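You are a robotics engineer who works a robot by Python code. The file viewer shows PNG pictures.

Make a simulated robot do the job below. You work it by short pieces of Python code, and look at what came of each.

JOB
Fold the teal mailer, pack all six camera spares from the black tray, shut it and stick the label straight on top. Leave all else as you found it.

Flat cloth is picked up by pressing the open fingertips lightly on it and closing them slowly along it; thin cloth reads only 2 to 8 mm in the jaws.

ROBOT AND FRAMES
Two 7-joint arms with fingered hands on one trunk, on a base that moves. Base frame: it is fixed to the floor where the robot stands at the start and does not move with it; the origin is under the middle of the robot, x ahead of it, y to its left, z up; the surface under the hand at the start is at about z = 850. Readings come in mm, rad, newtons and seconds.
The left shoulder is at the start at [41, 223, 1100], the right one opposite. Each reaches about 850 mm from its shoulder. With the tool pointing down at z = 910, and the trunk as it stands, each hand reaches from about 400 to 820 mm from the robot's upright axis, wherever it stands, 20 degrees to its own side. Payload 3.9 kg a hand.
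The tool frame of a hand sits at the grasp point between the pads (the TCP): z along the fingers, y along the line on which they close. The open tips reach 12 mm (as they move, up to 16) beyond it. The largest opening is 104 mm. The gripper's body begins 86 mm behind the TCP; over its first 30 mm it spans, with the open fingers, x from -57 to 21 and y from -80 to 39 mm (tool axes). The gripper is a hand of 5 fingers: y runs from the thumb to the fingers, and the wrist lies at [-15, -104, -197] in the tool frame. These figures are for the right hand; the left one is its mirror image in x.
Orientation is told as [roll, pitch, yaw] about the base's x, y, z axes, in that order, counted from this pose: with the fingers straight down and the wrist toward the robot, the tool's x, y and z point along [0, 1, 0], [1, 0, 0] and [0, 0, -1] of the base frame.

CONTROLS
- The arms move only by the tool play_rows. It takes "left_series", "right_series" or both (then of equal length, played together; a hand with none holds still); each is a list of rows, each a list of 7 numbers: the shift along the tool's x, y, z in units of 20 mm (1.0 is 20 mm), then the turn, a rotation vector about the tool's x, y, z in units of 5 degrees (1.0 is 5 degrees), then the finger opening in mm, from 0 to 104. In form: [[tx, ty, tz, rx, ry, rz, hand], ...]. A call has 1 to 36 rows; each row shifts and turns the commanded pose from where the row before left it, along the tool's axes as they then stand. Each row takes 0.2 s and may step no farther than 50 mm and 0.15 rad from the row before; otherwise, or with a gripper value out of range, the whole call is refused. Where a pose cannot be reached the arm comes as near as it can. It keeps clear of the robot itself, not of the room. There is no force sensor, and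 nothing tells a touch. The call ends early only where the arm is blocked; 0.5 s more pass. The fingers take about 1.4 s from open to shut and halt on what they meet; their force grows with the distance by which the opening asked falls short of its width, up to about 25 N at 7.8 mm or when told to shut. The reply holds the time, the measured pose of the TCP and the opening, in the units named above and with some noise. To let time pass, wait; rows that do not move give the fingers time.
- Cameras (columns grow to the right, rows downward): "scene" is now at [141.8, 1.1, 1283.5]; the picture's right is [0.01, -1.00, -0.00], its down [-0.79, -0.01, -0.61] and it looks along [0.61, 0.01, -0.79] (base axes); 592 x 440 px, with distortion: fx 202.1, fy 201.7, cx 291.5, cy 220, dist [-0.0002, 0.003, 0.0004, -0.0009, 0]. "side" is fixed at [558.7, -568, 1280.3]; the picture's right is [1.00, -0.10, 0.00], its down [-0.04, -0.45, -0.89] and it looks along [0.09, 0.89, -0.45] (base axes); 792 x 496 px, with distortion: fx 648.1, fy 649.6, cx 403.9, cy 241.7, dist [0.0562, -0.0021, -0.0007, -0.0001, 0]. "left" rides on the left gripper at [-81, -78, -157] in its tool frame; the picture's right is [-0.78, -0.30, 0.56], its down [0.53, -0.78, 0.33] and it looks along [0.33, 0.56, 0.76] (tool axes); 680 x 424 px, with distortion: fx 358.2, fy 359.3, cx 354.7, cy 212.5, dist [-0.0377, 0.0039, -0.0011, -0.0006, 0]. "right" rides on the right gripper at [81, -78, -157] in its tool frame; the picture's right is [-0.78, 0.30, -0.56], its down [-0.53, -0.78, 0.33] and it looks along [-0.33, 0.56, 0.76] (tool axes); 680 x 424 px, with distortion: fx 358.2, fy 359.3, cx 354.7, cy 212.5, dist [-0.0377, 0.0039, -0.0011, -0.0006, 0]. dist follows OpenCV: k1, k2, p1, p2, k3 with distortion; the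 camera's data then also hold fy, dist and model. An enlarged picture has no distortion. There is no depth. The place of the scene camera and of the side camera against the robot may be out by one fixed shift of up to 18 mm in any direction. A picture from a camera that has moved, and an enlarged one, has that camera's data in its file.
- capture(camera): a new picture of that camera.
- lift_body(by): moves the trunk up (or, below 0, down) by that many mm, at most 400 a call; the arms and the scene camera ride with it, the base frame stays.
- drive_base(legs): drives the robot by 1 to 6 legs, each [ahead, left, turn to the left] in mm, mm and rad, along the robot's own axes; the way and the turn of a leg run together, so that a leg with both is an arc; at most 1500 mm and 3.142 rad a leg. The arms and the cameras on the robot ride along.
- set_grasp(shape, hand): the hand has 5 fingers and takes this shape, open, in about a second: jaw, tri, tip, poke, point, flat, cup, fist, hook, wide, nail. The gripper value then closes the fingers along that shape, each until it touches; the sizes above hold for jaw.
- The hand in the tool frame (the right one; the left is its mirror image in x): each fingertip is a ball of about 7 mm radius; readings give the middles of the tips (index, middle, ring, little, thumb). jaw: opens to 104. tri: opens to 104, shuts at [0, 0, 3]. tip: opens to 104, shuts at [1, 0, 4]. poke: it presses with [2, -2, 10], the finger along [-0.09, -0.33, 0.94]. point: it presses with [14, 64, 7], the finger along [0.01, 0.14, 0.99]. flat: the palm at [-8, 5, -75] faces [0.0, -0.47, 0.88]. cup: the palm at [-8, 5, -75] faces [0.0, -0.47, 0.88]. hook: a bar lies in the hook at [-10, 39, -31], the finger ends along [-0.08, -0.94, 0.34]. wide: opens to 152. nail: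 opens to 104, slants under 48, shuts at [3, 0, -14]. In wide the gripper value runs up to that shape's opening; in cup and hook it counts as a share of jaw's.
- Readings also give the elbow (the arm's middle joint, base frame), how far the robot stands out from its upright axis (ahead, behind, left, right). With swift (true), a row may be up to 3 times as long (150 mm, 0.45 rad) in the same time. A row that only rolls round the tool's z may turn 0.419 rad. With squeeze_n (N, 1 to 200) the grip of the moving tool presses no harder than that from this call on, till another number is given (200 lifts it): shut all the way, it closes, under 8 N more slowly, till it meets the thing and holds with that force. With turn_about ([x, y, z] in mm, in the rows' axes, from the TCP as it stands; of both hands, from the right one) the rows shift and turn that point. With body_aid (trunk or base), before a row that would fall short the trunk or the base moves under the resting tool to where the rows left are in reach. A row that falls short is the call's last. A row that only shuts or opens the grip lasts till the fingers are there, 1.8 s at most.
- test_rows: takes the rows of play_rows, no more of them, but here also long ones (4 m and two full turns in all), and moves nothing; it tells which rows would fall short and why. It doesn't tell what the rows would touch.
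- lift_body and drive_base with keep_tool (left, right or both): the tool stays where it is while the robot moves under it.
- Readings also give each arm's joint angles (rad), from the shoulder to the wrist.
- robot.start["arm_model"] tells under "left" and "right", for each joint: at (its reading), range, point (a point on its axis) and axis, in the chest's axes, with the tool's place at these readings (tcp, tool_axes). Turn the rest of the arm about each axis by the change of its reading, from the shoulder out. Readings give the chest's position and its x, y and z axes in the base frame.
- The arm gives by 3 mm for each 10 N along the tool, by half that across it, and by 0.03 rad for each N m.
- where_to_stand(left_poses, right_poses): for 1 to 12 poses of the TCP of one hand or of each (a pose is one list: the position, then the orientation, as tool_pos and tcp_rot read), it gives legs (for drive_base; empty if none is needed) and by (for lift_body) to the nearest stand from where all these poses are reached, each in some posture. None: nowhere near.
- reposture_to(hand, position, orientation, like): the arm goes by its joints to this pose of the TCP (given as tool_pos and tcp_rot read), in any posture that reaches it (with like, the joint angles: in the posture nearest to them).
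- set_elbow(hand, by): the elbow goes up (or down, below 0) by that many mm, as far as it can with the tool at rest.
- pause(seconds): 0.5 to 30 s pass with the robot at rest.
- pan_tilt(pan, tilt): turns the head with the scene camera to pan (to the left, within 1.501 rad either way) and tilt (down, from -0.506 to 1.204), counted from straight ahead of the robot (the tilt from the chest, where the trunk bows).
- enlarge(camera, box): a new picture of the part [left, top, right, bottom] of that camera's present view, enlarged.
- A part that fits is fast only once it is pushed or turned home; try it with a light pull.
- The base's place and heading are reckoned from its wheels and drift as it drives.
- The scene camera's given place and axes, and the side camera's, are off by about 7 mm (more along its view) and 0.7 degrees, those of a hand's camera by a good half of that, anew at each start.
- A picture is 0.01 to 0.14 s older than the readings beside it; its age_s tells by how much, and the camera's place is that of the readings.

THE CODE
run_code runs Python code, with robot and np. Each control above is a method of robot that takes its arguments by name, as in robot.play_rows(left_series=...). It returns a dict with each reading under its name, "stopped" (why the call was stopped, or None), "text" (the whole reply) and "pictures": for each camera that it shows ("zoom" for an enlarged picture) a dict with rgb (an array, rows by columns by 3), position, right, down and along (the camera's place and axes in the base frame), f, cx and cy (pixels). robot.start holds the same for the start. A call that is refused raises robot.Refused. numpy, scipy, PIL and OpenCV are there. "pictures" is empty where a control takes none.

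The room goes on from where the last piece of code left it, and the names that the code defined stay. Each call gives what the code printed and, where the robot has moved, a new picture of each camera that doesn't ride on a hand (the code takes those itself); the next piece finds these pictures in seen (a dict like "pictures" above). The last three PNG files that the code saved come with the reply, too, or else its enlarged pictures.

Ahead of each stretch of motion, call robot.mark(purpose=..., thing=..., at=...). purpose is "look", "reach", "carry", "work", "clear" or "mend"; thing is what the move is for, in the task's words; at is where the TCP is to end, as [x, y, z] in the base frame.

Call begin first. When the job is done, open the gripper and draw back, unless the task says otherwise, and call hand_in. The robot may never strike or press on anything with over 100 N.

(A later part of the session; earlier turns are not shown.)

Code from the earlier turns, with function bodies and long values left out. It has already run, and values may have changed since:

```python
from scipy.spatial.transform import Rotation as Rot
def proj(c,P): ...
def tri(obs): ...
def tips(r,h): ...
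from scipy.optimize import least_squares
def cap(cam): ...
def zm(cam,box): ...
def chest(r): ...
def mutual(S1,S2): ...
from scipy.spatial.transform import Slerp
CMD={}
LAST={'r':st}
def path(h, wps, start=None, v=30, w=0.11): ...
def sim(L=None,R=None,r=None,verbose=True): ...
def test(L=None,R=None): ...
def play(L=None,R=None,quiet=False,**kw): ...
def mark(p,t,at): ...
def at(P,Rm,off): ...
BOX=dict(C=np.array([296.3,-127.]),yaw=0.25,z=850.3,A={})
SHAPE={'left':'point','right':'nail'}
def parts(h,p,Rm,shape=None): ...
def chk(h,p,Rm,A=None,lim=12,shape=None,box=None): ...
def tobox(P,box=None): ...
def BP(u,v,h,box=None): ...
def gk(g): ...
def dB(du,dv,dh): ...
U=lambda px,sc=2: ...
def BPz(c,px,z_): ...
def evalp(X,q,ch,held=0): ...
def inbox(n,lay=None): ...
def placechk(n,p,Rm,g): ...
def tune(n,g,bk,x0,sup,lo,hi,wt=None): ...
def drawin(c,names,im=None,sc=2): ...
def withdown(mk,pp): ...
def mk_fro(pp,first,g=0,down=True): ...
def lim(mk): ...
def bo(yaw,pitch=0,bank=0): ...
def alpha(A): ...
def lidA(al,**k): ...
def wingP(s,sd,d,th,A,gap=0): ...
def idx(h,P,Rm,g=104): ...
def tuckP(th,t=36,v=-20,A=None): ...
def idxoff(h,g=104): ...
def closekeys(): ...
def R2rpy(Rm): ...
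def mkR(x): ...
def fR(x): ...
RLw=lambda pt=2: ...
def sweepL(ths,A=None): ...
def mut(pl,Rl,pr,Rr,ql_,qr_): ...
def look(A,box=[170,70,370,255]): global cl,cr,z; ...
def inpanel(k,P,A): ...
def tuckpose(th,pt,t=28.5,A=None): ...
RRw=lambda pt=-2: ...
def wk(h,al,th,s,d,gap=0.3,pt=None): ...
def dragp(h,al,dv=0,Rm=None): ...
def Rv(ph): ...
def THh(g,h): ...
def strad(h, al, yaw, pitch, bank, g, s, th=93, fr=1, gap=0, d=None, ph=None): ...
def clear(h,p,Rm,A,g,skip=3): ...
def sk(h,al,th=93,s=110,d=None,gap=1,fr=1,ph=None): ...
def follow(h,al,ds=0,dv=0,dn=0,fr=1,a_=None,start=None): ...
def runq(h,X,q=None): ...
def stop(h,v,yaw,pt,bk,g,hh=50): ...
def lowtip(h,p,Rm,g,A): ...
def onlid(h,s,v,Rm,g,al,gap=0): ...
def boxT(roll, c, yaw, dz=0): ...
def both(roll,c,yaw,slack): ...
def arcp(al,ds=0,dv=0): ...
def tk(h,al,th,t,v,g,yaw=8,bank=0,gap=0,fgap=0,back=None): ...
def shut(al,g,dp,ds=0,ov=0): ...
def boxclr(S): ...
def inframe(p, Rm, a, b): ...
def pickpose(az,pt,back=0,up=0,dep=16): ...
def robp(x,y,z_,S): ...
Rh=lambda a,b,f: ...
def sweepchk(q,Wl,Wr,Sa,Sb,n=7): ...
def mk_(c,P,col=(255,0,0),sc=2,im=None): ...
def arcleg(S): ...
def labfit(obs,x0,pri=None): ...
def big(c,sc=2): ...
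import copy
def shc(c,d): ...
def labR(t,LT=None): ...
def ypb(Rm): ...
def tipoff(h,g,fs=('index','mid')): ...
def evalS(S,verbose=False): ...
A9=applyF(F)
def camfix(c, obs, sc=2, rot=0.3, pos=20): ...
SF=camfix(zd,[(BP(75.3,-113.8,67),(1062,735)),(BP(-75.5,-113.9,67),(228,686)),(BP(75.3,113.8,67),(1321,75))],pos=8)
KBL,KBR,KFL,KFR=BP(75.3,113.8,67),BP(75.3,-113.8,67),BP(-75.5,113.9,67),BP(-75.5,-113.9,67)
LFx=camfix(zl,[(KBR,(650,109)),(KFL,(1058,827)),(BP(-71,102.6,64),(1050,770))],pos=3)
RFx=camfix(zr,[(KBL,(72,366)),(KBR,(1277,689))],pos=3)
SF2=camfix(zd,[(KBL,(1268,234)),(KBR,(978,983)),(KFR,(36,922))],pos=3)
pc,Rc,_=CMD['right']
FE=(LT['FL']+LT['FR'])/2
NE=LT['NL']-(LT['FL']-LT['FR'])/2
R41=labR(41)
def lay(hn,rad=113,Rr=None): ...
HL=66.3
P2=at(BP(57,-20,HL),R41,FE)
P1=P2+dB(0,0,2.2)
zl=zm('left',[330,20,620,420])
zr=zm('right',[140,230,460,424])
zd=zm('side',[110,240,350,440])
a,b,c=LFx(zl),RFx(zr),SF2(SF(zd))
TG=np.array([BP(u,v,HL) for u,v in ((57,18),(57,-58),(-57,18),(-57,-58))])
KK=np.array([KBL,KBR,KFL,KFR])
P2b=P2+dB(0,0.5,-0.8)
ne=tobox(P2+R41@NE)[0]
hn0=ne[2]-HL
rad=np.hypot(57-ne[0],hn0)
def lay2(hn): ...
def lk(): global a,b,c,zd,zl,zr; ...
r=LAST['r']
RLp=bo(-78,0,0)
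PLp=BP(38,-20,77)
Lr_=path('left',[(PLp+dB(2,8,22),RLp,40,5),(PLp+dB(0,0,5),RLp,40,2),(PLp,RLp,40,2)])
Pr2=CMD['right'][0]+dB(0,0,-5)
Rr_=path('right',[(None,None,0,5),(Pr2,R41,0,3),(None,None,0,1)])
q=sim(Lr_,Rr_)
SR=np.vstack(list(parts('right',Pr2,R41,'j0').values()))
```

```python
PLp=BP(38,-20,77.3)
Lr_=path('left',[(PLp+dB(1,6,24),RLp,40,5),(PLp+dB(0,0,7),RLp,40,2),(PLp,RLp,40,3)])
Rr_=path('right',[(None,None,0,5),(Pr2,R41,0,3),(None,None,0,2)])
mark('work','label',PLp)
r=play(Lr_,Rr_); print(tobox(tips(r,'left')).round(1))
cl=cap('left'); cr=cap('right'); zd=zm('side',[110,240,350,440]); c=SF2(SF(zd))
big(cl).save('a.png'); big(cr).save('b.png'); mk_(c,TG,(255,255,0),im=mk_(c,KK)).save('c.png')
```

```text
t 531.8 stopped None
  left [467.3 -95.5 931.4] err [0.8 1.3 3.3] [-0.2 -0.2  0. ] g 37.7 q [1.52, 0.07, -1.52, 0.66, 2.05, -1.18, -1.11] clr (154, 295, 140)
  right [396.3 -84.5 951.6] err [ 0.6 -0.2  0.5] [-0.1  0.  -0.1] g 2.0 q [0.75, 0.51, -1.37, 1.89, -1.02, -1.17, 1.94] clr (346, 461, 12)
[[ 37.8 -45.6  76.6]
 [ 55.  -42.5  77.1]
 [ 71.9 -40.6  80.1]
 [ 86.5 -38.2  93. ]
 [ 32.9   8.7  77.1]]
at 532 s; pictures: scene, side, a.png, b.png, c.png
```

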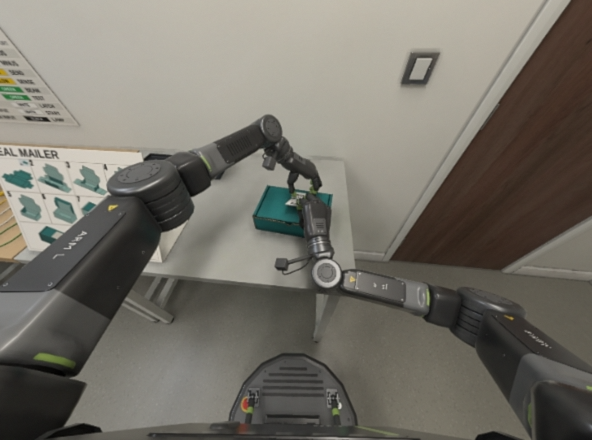

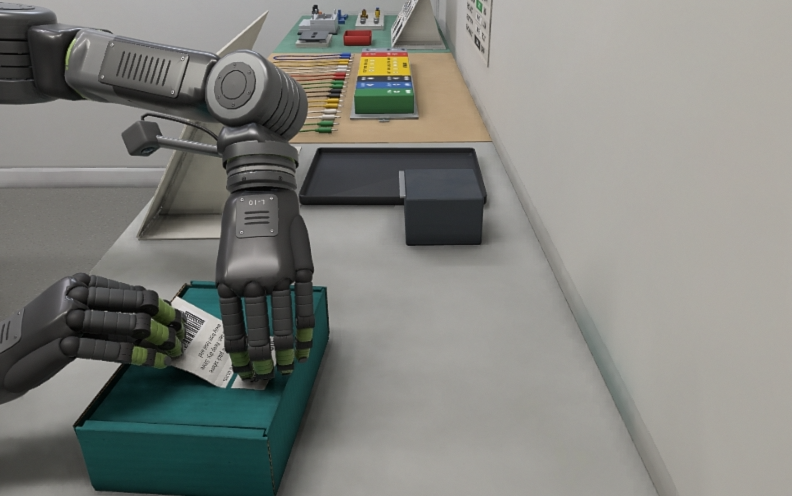

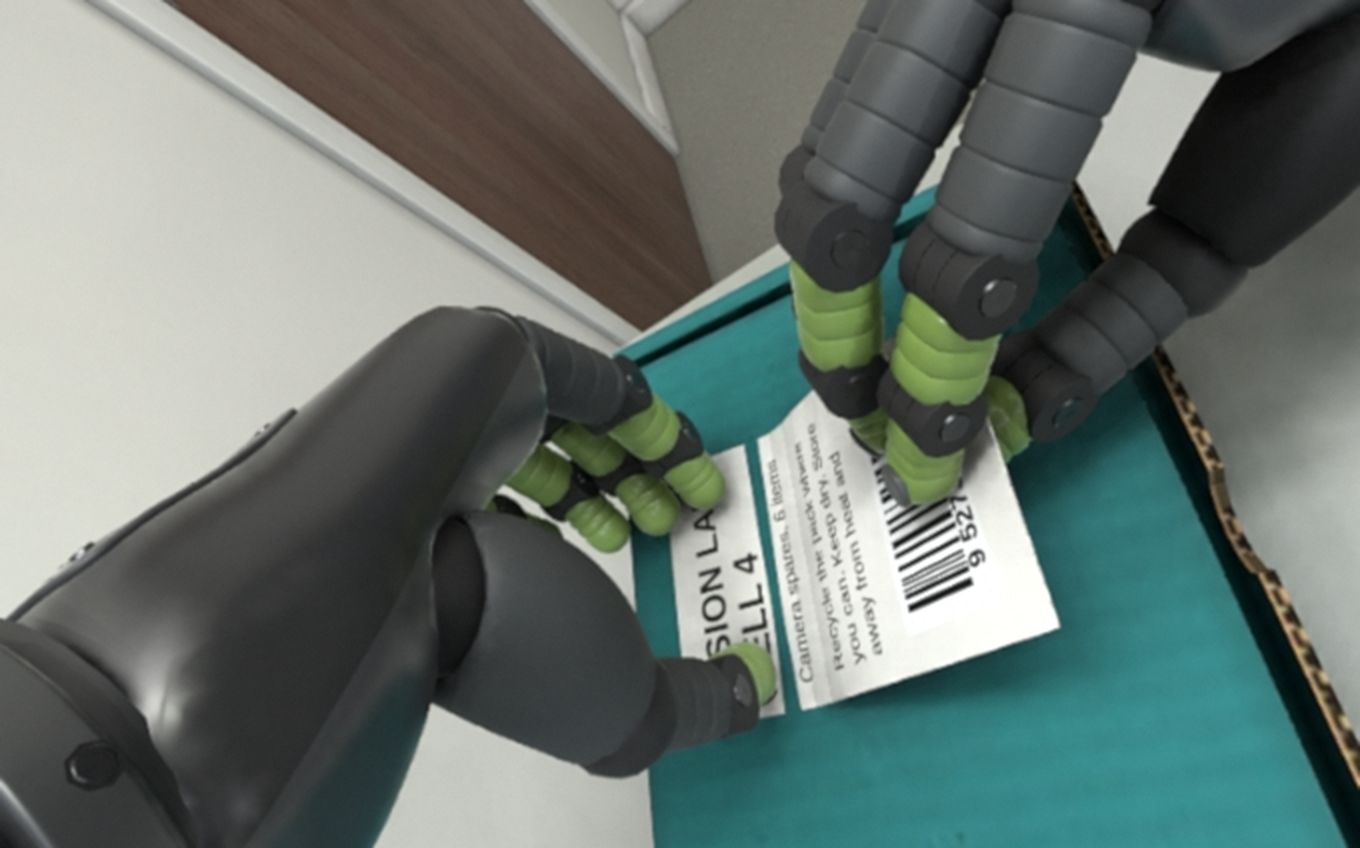

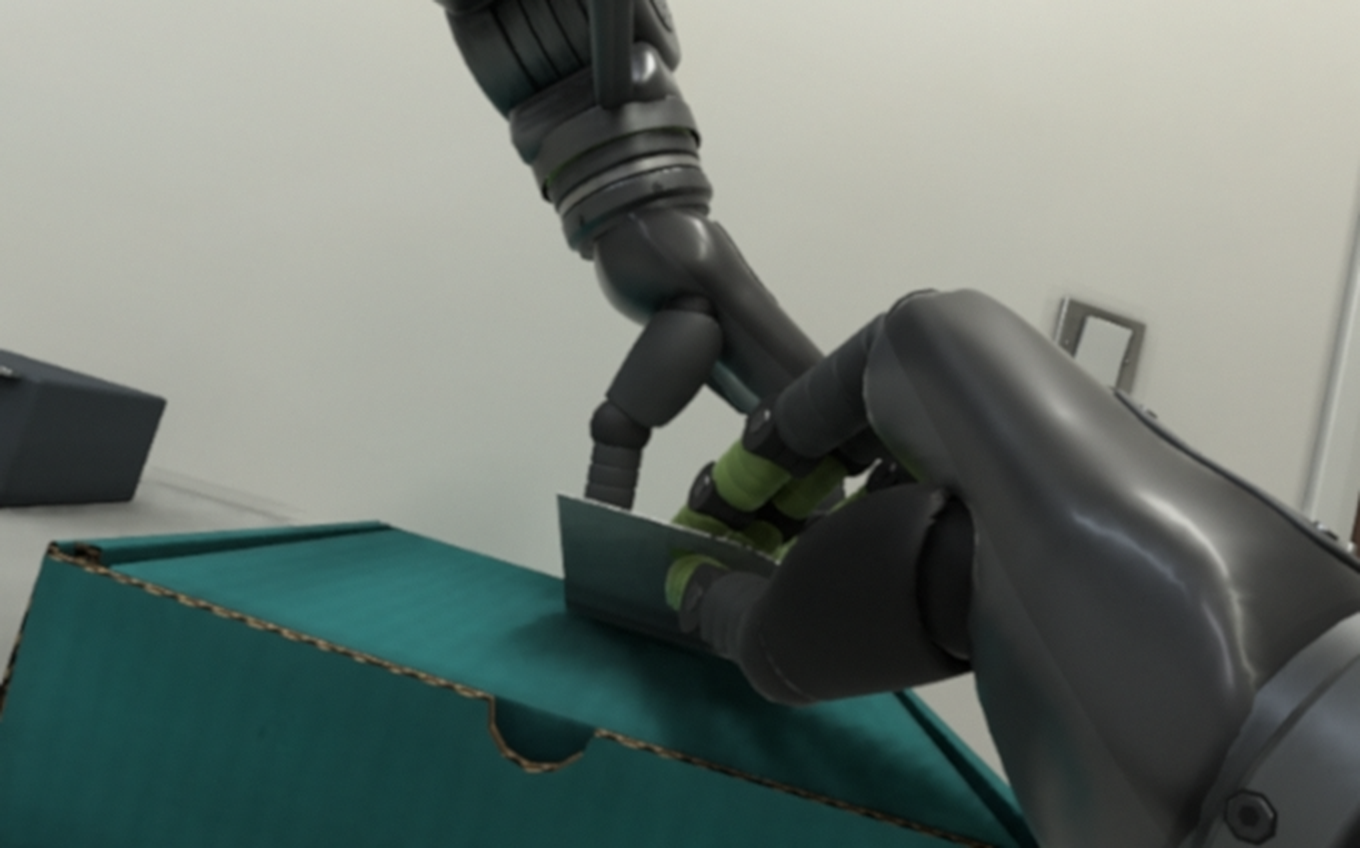

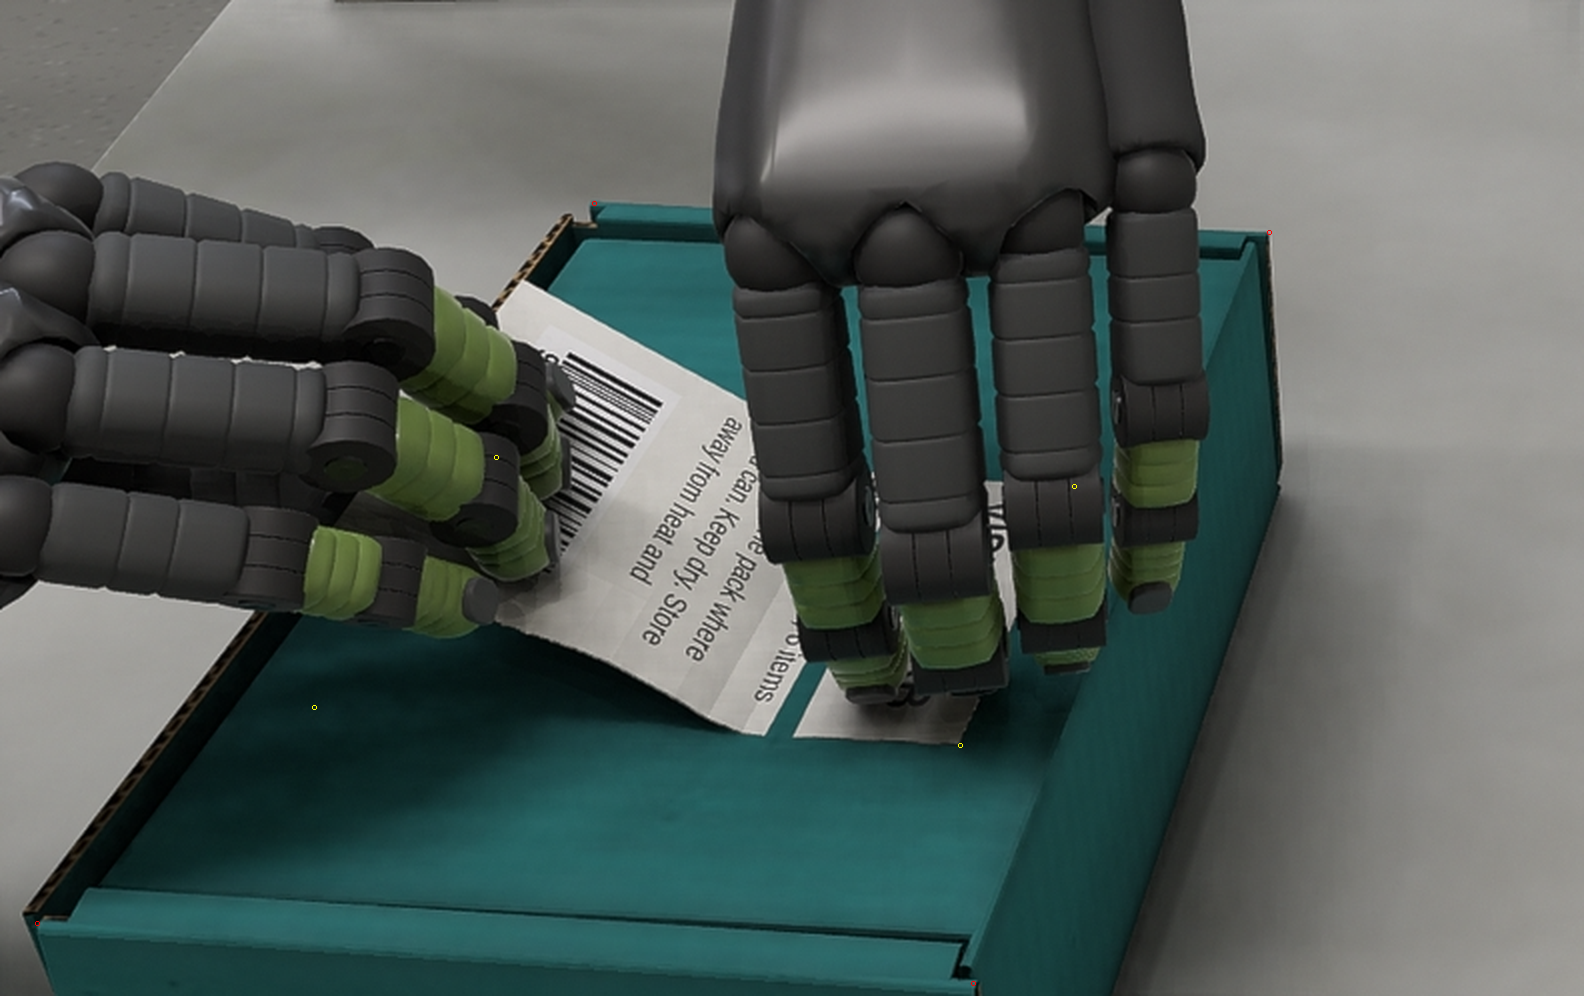

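```python
pc,Rc,_=CMD['right']; yv=Rc[:,1]
Po=pc+yv*7.5
Rr_=[[pc+yv*2,Rc,8.],[pc+yv*5,Rc,18.],[Po,Rc,18.]]
Pw=Po+dB(-48,0,8)
Rr_+=path('right',[(Po+dB(-20,0,0),Rc,18,3),(Pw,Rc,20,3)],start=Rr_[-1])
for x in Rr_: print(tobox(x[0]).round(1),round(x[2]),chk('right',x[0],x[1],A9,lim=14,shape=gk(x[2])))
q=sim(None,Rr_)
mark('clear','label',Pw)
r=play(None,Rr_); SHAPE['right']='j20'
cl=cap('left'); cr=cap('right'); zd=zm('side',[110,240,350,440]); c=SF2(SF(zd))
big(cl).save('a.png'); big(cr).save('b.png'); mk_(c,TG,(255,255,0),im=mk_(c,KK)).save('c.png')
```

```text
[[-32.9 -21.7 102.1]] 8 ['thumb[11/21]-front 9', 'thumb[13/21]-lid 12', 'thumb[13/21]-tuck 12']
[[-31.5 -21.8 104.7]] 18 ['thumb[11/21]-front 10', 'thumb[13/21]-lid 12', 'thumb[13/21]-tuck 12']
[[-30.4 -21.9 106.9]] 18 ['thumb[11/21]-front 12']
[[-35.  -21.9 106.9]] 18 ['thumb[12/21]-front 12']
[[-42.3 -21.9 106.9]] 18 ['thumb[14/21]-front 13']
[[-50.4 -21.9 106.9]] 18 ['thumb[15/21]-front 14']
[[-60.4 -21.9 108.7]] 18 []
[[-71.4 -21.9 112.3]] 19 []
[[-78.4 -21.9 114.9]] 20 []
sim rows 9 card,wall,table,jointmargin,err {'left': [154.0, 295.0, 140.0, 0.47, 0.0], 'right': [345.0, 456.0, 13.0, 0.49, 0.0]} mutual 86
t 534.9 stopped None
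  left [465.9 -95.6 929.7] err [-0.6  1.2  1.6] [-0.1 -0.1 -0.1] g 40.9 q [1.52, 0.07, -1.52, 0.66, 2.05, -1.19, -1.11] clr (154, 295, 141)
  right [352.8 -75.6 965.8] err [0.8 0.3 0.1] [-0.  0.  0.] g 21.7 q [0.7, 0.51, -1.4, 2.03, -1.03, -1.26, 1.84] clr (354, 505, 68)
at 535 s; pictures: scene, side, a.png, b.png, c.png
```

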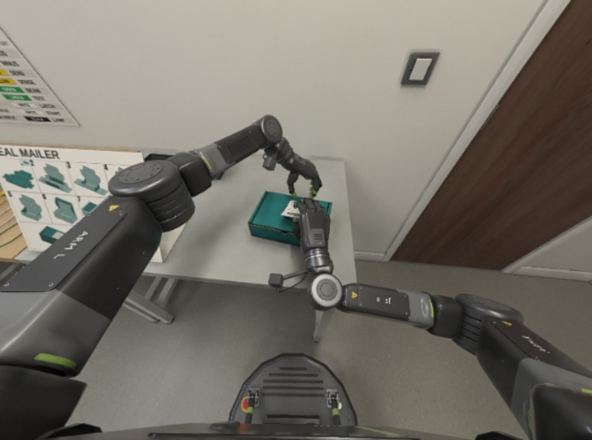

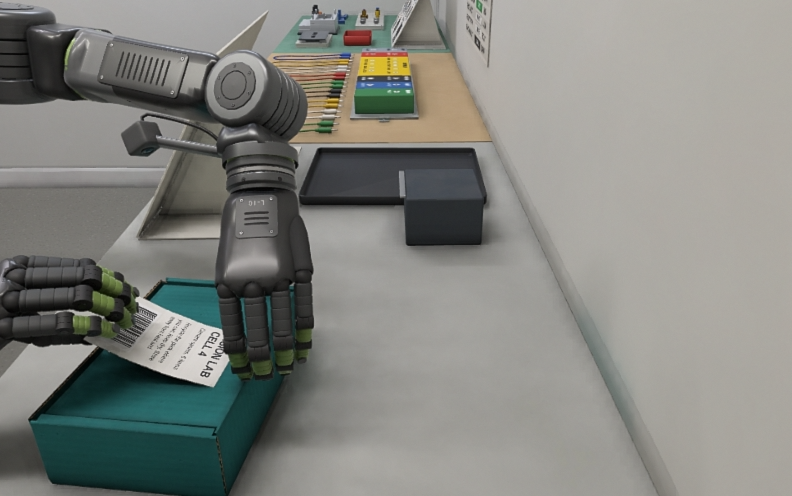

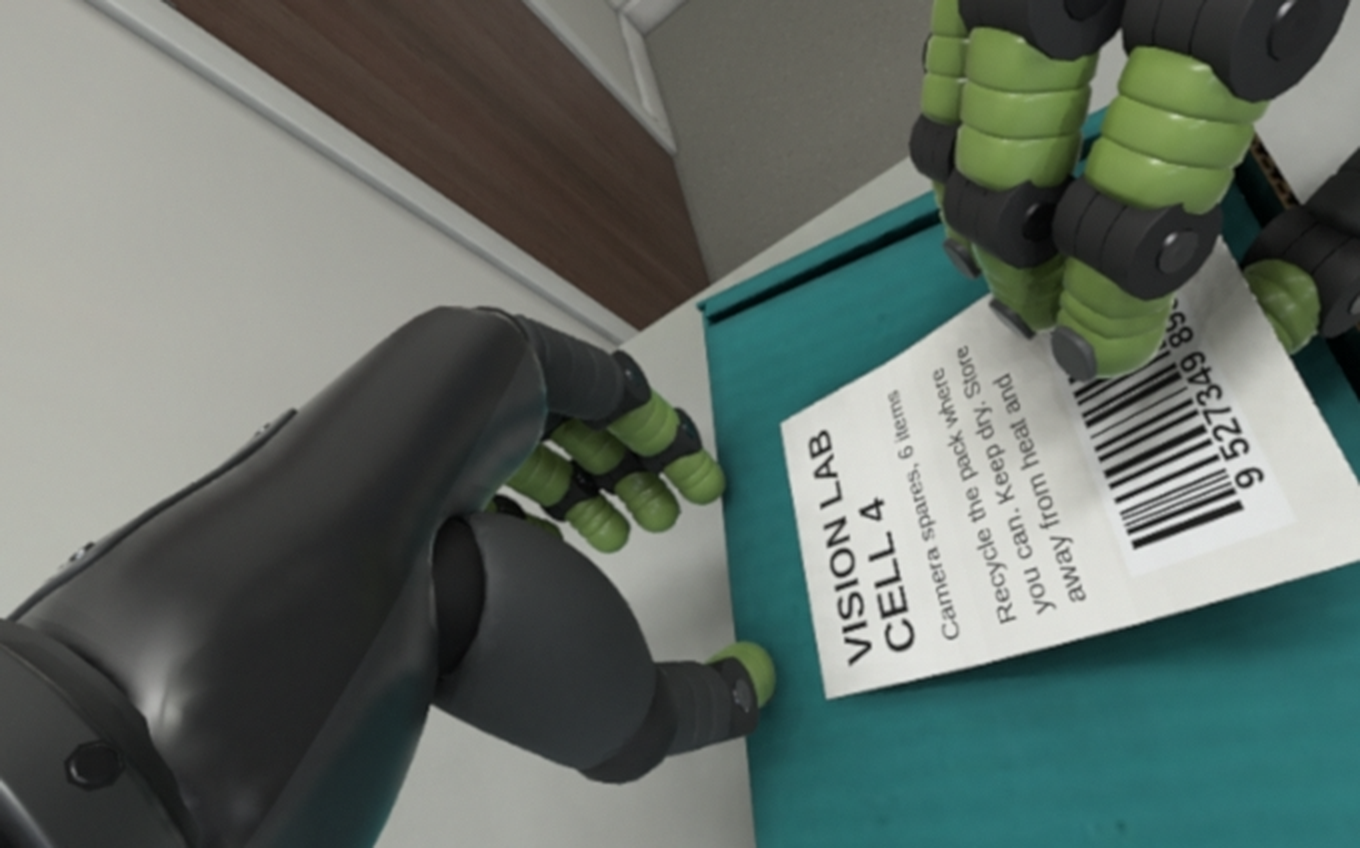

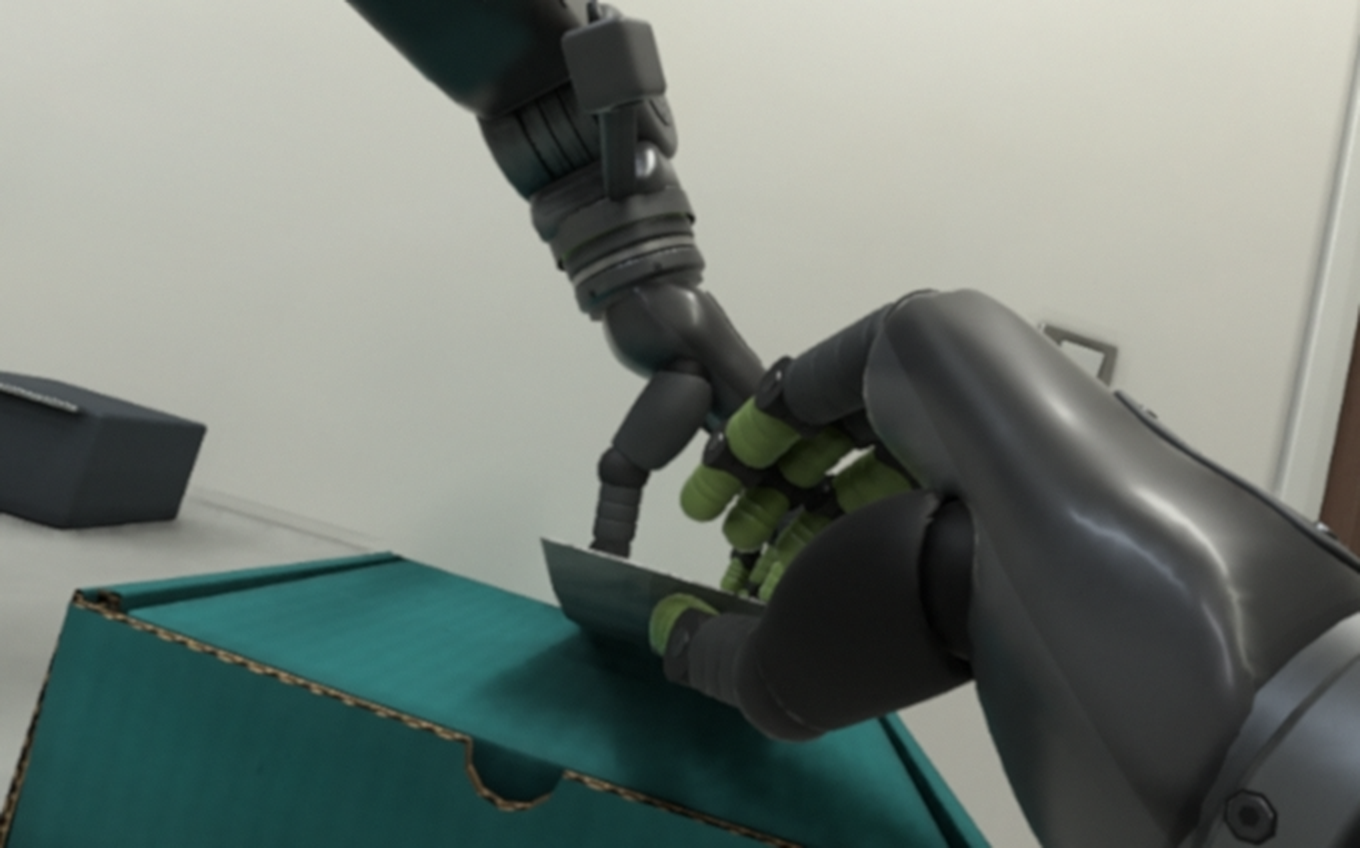

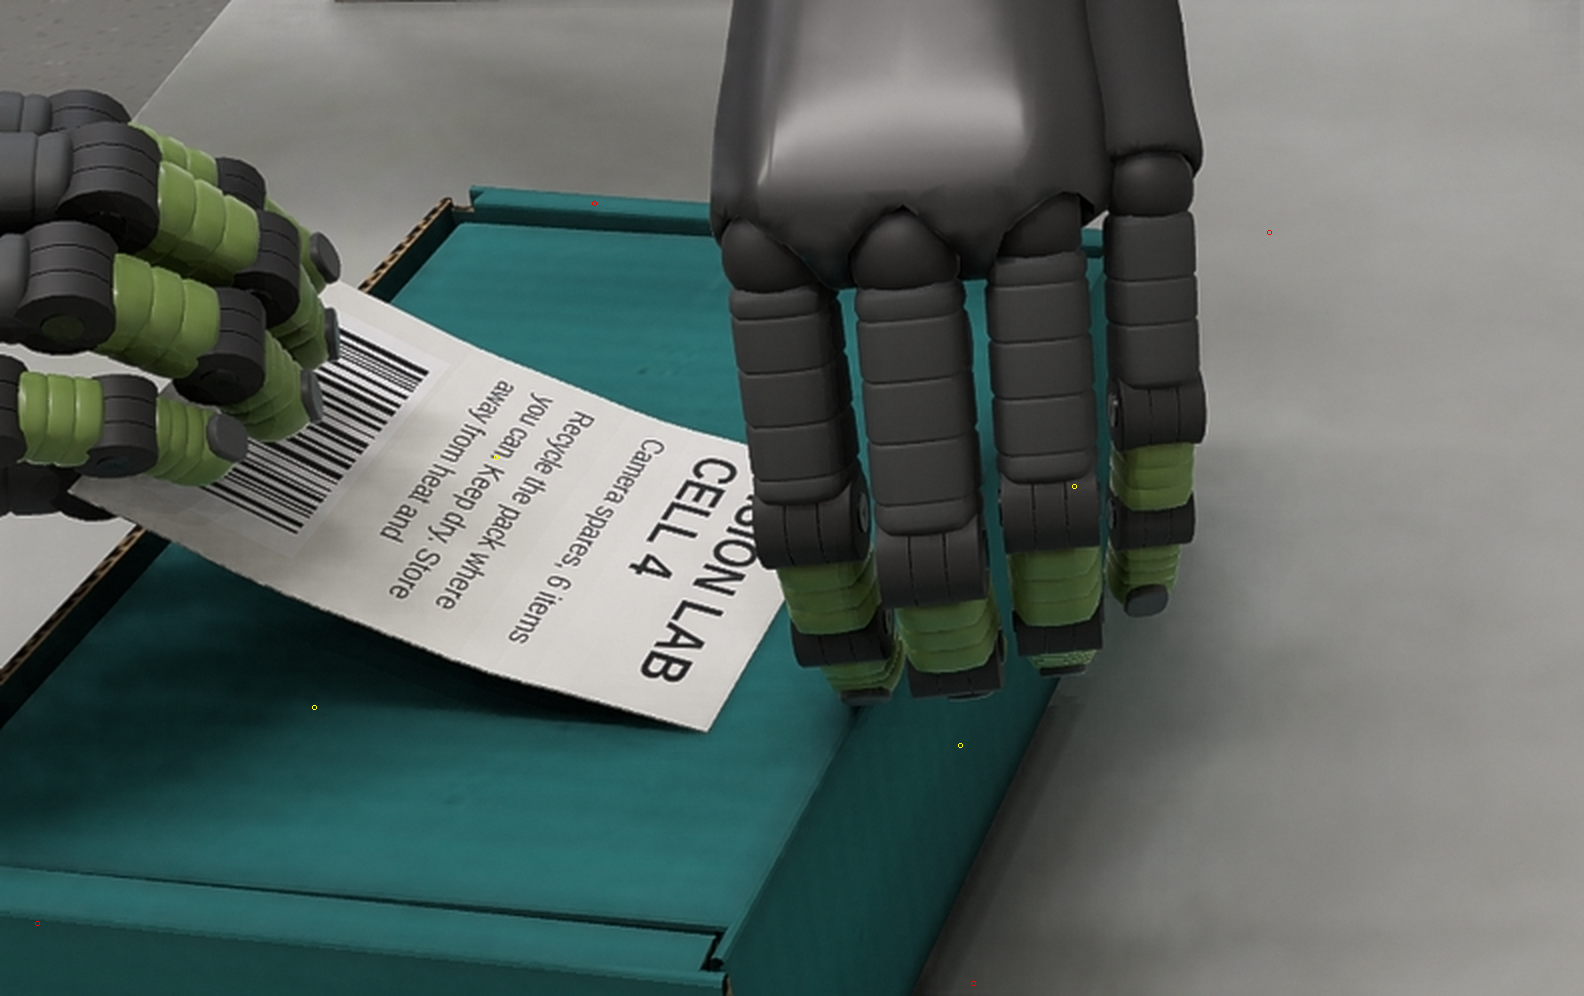

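```python
z=zm('scene',[235,165,345,257]); zr=zm('right',[250,230,420,360]); zl=zm('left',[520,80,680,300])
big(z).save('a.png'); big(zr).save('b.png'); big(zl).save('c.png'); print(r['right_fingertips'],r['left_fingertips'])
```

```text
[[6.1, 17.2, 3.8], [-10.9, 15.7, 4.1], [-27.9, 17.0, -0.2], [-42.1, 20.0, -11.6], [0.2, -18.7, 2.9]] [[-6.0, 27.0, 3.6], [11.1, 26.8, 3.6], [28.1, 28.5, 0.7], [42.9, 29.3, -12.1], [0.2, -27.8, 3.4]]
at 535 s; pictures: a.png, b.png, c.png
```

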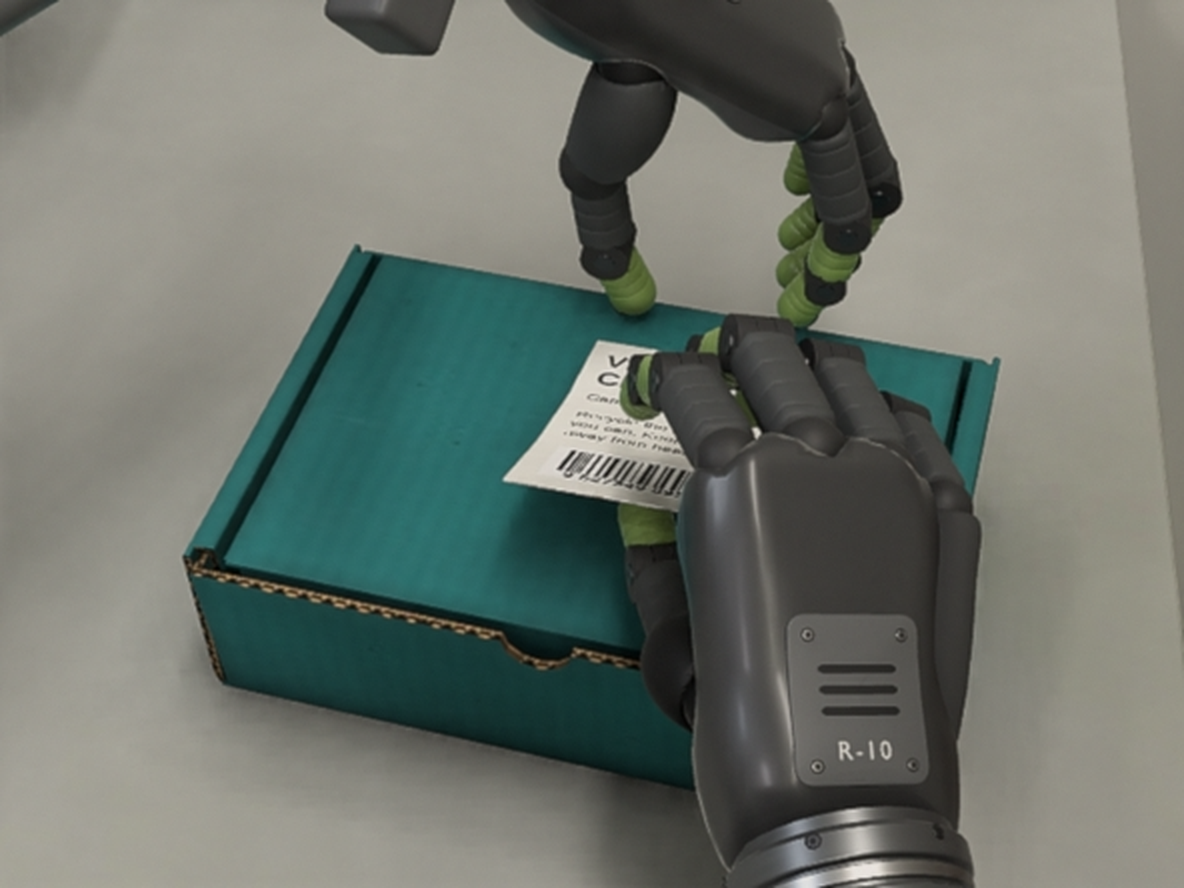

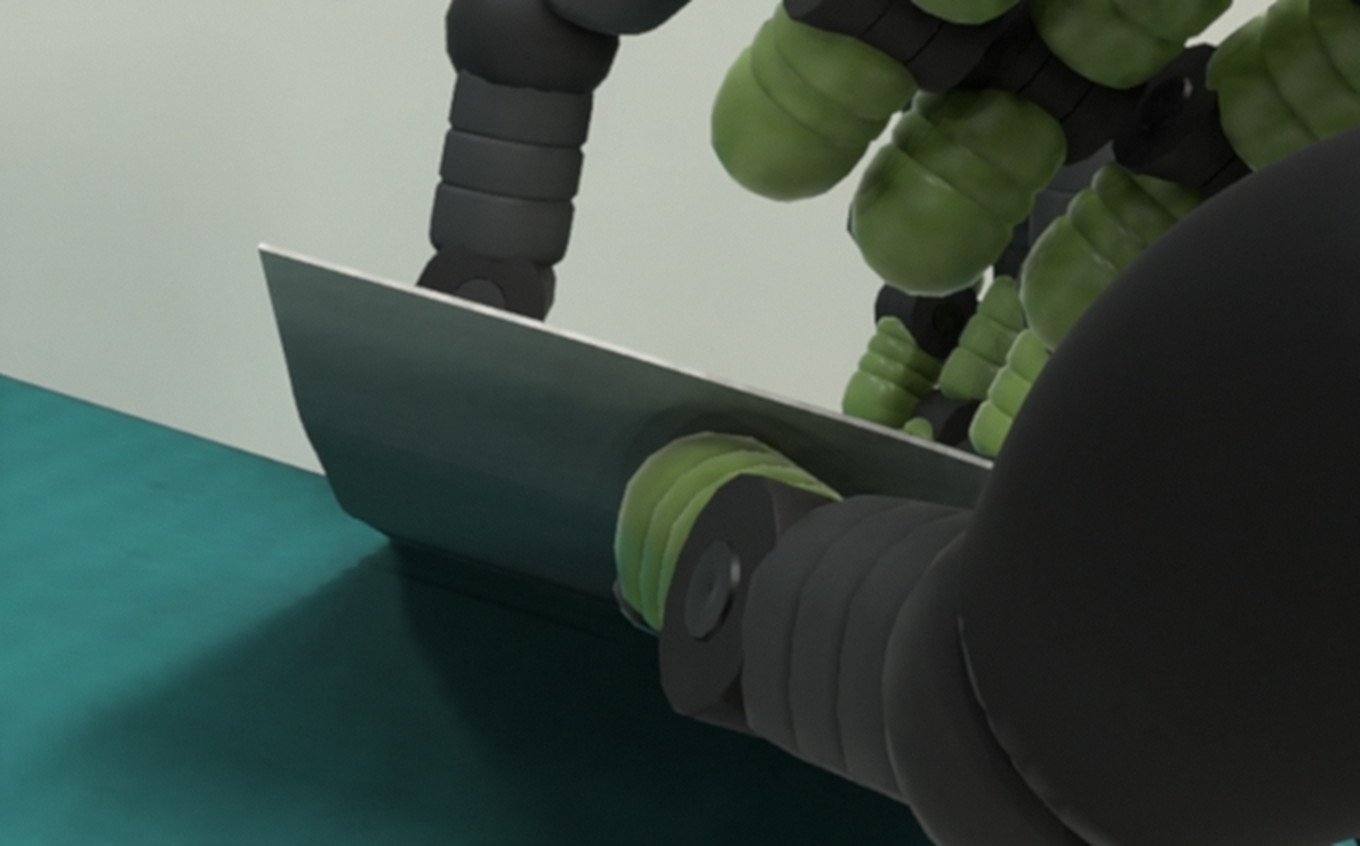

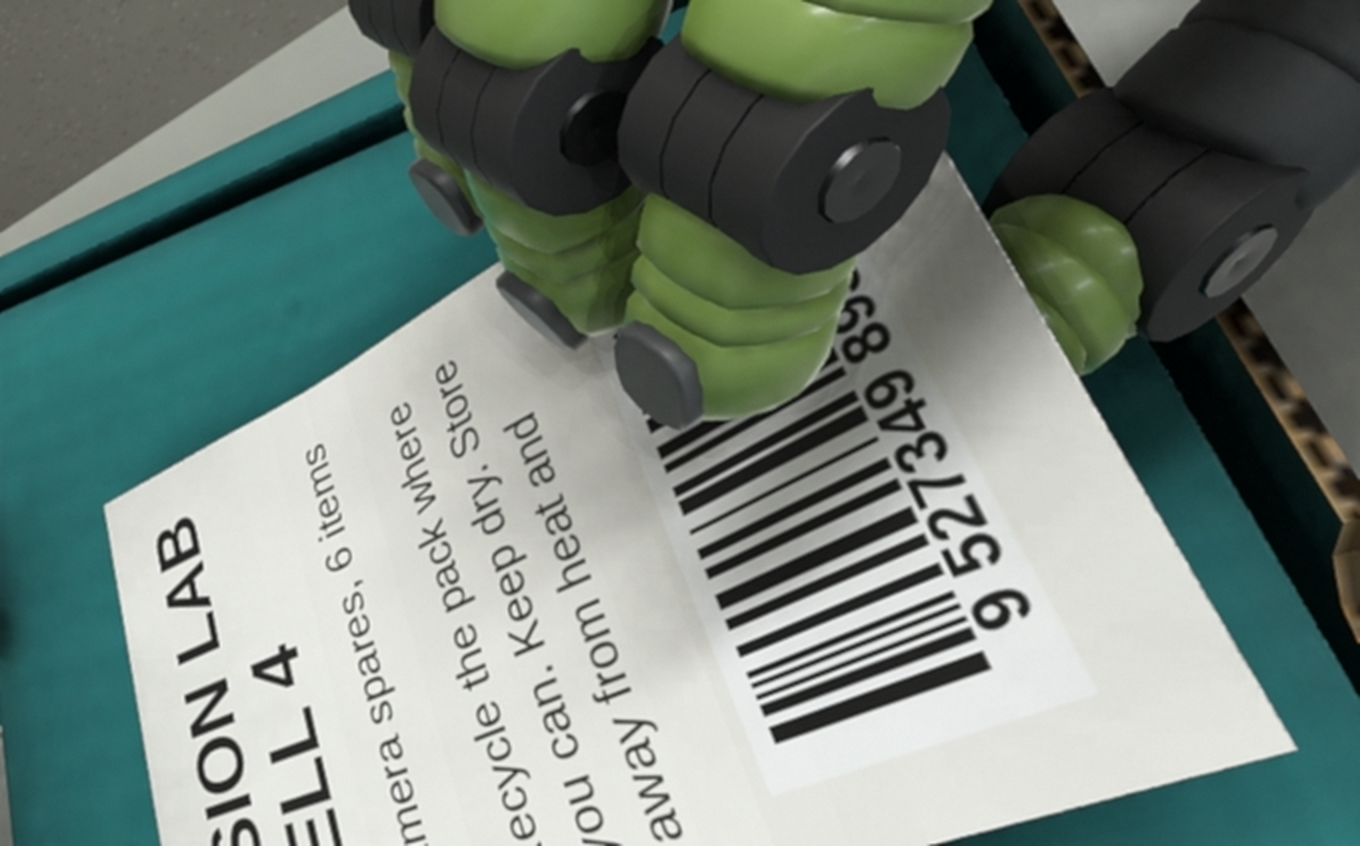

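```python
def boxfit(obs):
    C0=BOX['C'].copy(); y0=BOX['yaw']
    def f(x):
        B={**BOX,'C':C0+x[:2],'yaw':y0+x[2]}; o=[]
        for cc,L in obs:
            for uvh,px in L:
                P=BP(*uvh,box=B); o+=list((proj(cc,P)[0]-U(px))*((P-cc['position'])@cc['along'])/cc['f'])
        return np.array(o)
    s=least_squares(f,np.zeros(3)); BOX['C']=C0+s.x[:2]; BOX['yaw']=y0+s.x[2]; print('moved',s.x.round(1),'res',np.abs(s.fun).max().round(1),BOX['C'].round(1),round(BOX['yaw'],1))
kBL,kBR,kFL,kFR=(75.3,113.8,67),(75.3,-113.8,67),(-75.5,113.9,67),(-75.5,-113.9,67)
BOXold=copy.deepcopy(BOX)
boxfit([(z,[(kBL,(357,246)),(kBR,(998,358)),(kFL,(184,556))]),(c,[(kFL,(472,186)),(kBR,(726,976))])])
print('FL scene',tobox(BPz(z,(597,341),850.8+66.8)).round(1),'FR side',tobox(BPz(c,(707,731),850.8+66.8)).round(1))
for n,px,h in (('KBR',(697,303),67),('FR',(780,424),66.8),('FL',(827,699),66.8),('back edge',(706,330),66),('back edge',(756,846),66)): print('left',n,tobox(BPz(cl,px,850.8+h)).round(1))
print('NL',tobox(tri([(z,U((503,480))),(zr,U((259,246))),(zl,U((1298,750)))])[0]).round(1))
print('right tips',tobox(tips(r,'right')).round(1)); print('left tips',tobox(tips(r,'left')).round(1))
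```

```text
moved [-33.3   8.   -2.3] res 0.7 [399.8 -61.7] -13.6
FL scene [[49.2 17.8 66.8]] FR side [[ 49.6 -58.1  66.8]]
left KBR [[  70.4 -113.    67. ]]
left FR [[ 46.9 -58.1  66.8]]
left FL [[45.5 17.6 66.8]]
left back edge [[  68.6 -101.6   66. ]]
left back edge [[70.1 47.9 66. ]]
NL [[-58.4  15.9 109.4]]
right tips [[-34.  -17.8 130.2]
 [-27.2 -32.3 124.4]
 [-22.6 -49.2 122.8]
 [-23.8 -67.3 126.3]
 [-49.1 -22.4  97.4]]
left tips [[ 73.  -45.   75.3]
 [ 89.5 -40.6  75.3]
 [106.4 -38.1  78.3]
 [120.9 -35.2  91.1]
 [ 65.5   9.6  75.5]]
at 535 s; pictures: none, as the robot has not moved
```

```python
KBL,KBR,KFL,KFR=[BP(*k) for k in (kBL,kBR,kFL,kFR)]; KK=np.array([KBL,KBR,KFL,KFR]); TG=np.array([BP(u,v,HL) for u,v in ((57,18),(57,-58),(-57,18),(-57,-58))])
RLp=bo(-78,0,0); PLh=BP(38,-20,97)
Lr_=path('left',[(CMD['left'][0]+dB(-2,0,12),None,40,2),(PLh,RLp,40,4)])
pc,Rc,_=CMD['right']
Rr_=path('right',[(None,None,20,2),(pc+dB(8.5,0.8,0),Rc,20,4)])
q=sim(Lr_,Rr_)
mark('mend','label',Rr_[-1][0])
r=play(Lr_,Rr_)
def lk2():
    global z,cl,cr,zd,c
    z=zm('scene',[235,165,345,257]); cl=cap('left'); cr=zm('right',[250,230,420,360]); zd=zm('side',[70,240,310,440]); c=SF2(SF(zd))
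    big(cl).save('a.png'); big(cr).save('b.png'); mk_(c,TG,(255,255,0),im=mk_(c,KK)).save('c.png')
lk2()
```

```text
sim rows 6 card,wall,table,jointmargin,err {'left': [139.0, 293.0, 143.0, 0.45, 0.0], 'right': [352.0, 495.0, 68.0, 0.49, 0.0]} mutual 92
t 536.7 stopped None
  left [432.  -88.8 948.6] err [-0.1  1.3  0.8] [ 0.3 -0.2  0.1] g 40.0 q [1.57, 0.21, -1.57, 0.97, 2.06, -1.13, -0.98] clr (137, 322, 158)
  right [361.7 -76.8 964.1] err [ 1.2  0.3 -1.6] [-0.1 -0.  -0.1] g 20.0 q [0.72, 0.51, -1.38, 2.01, -1.02, -1.25, 1.84] clr (352, 496, 68)
at 537 s; pictures: scene, side, a.png, b.png, c.png
```

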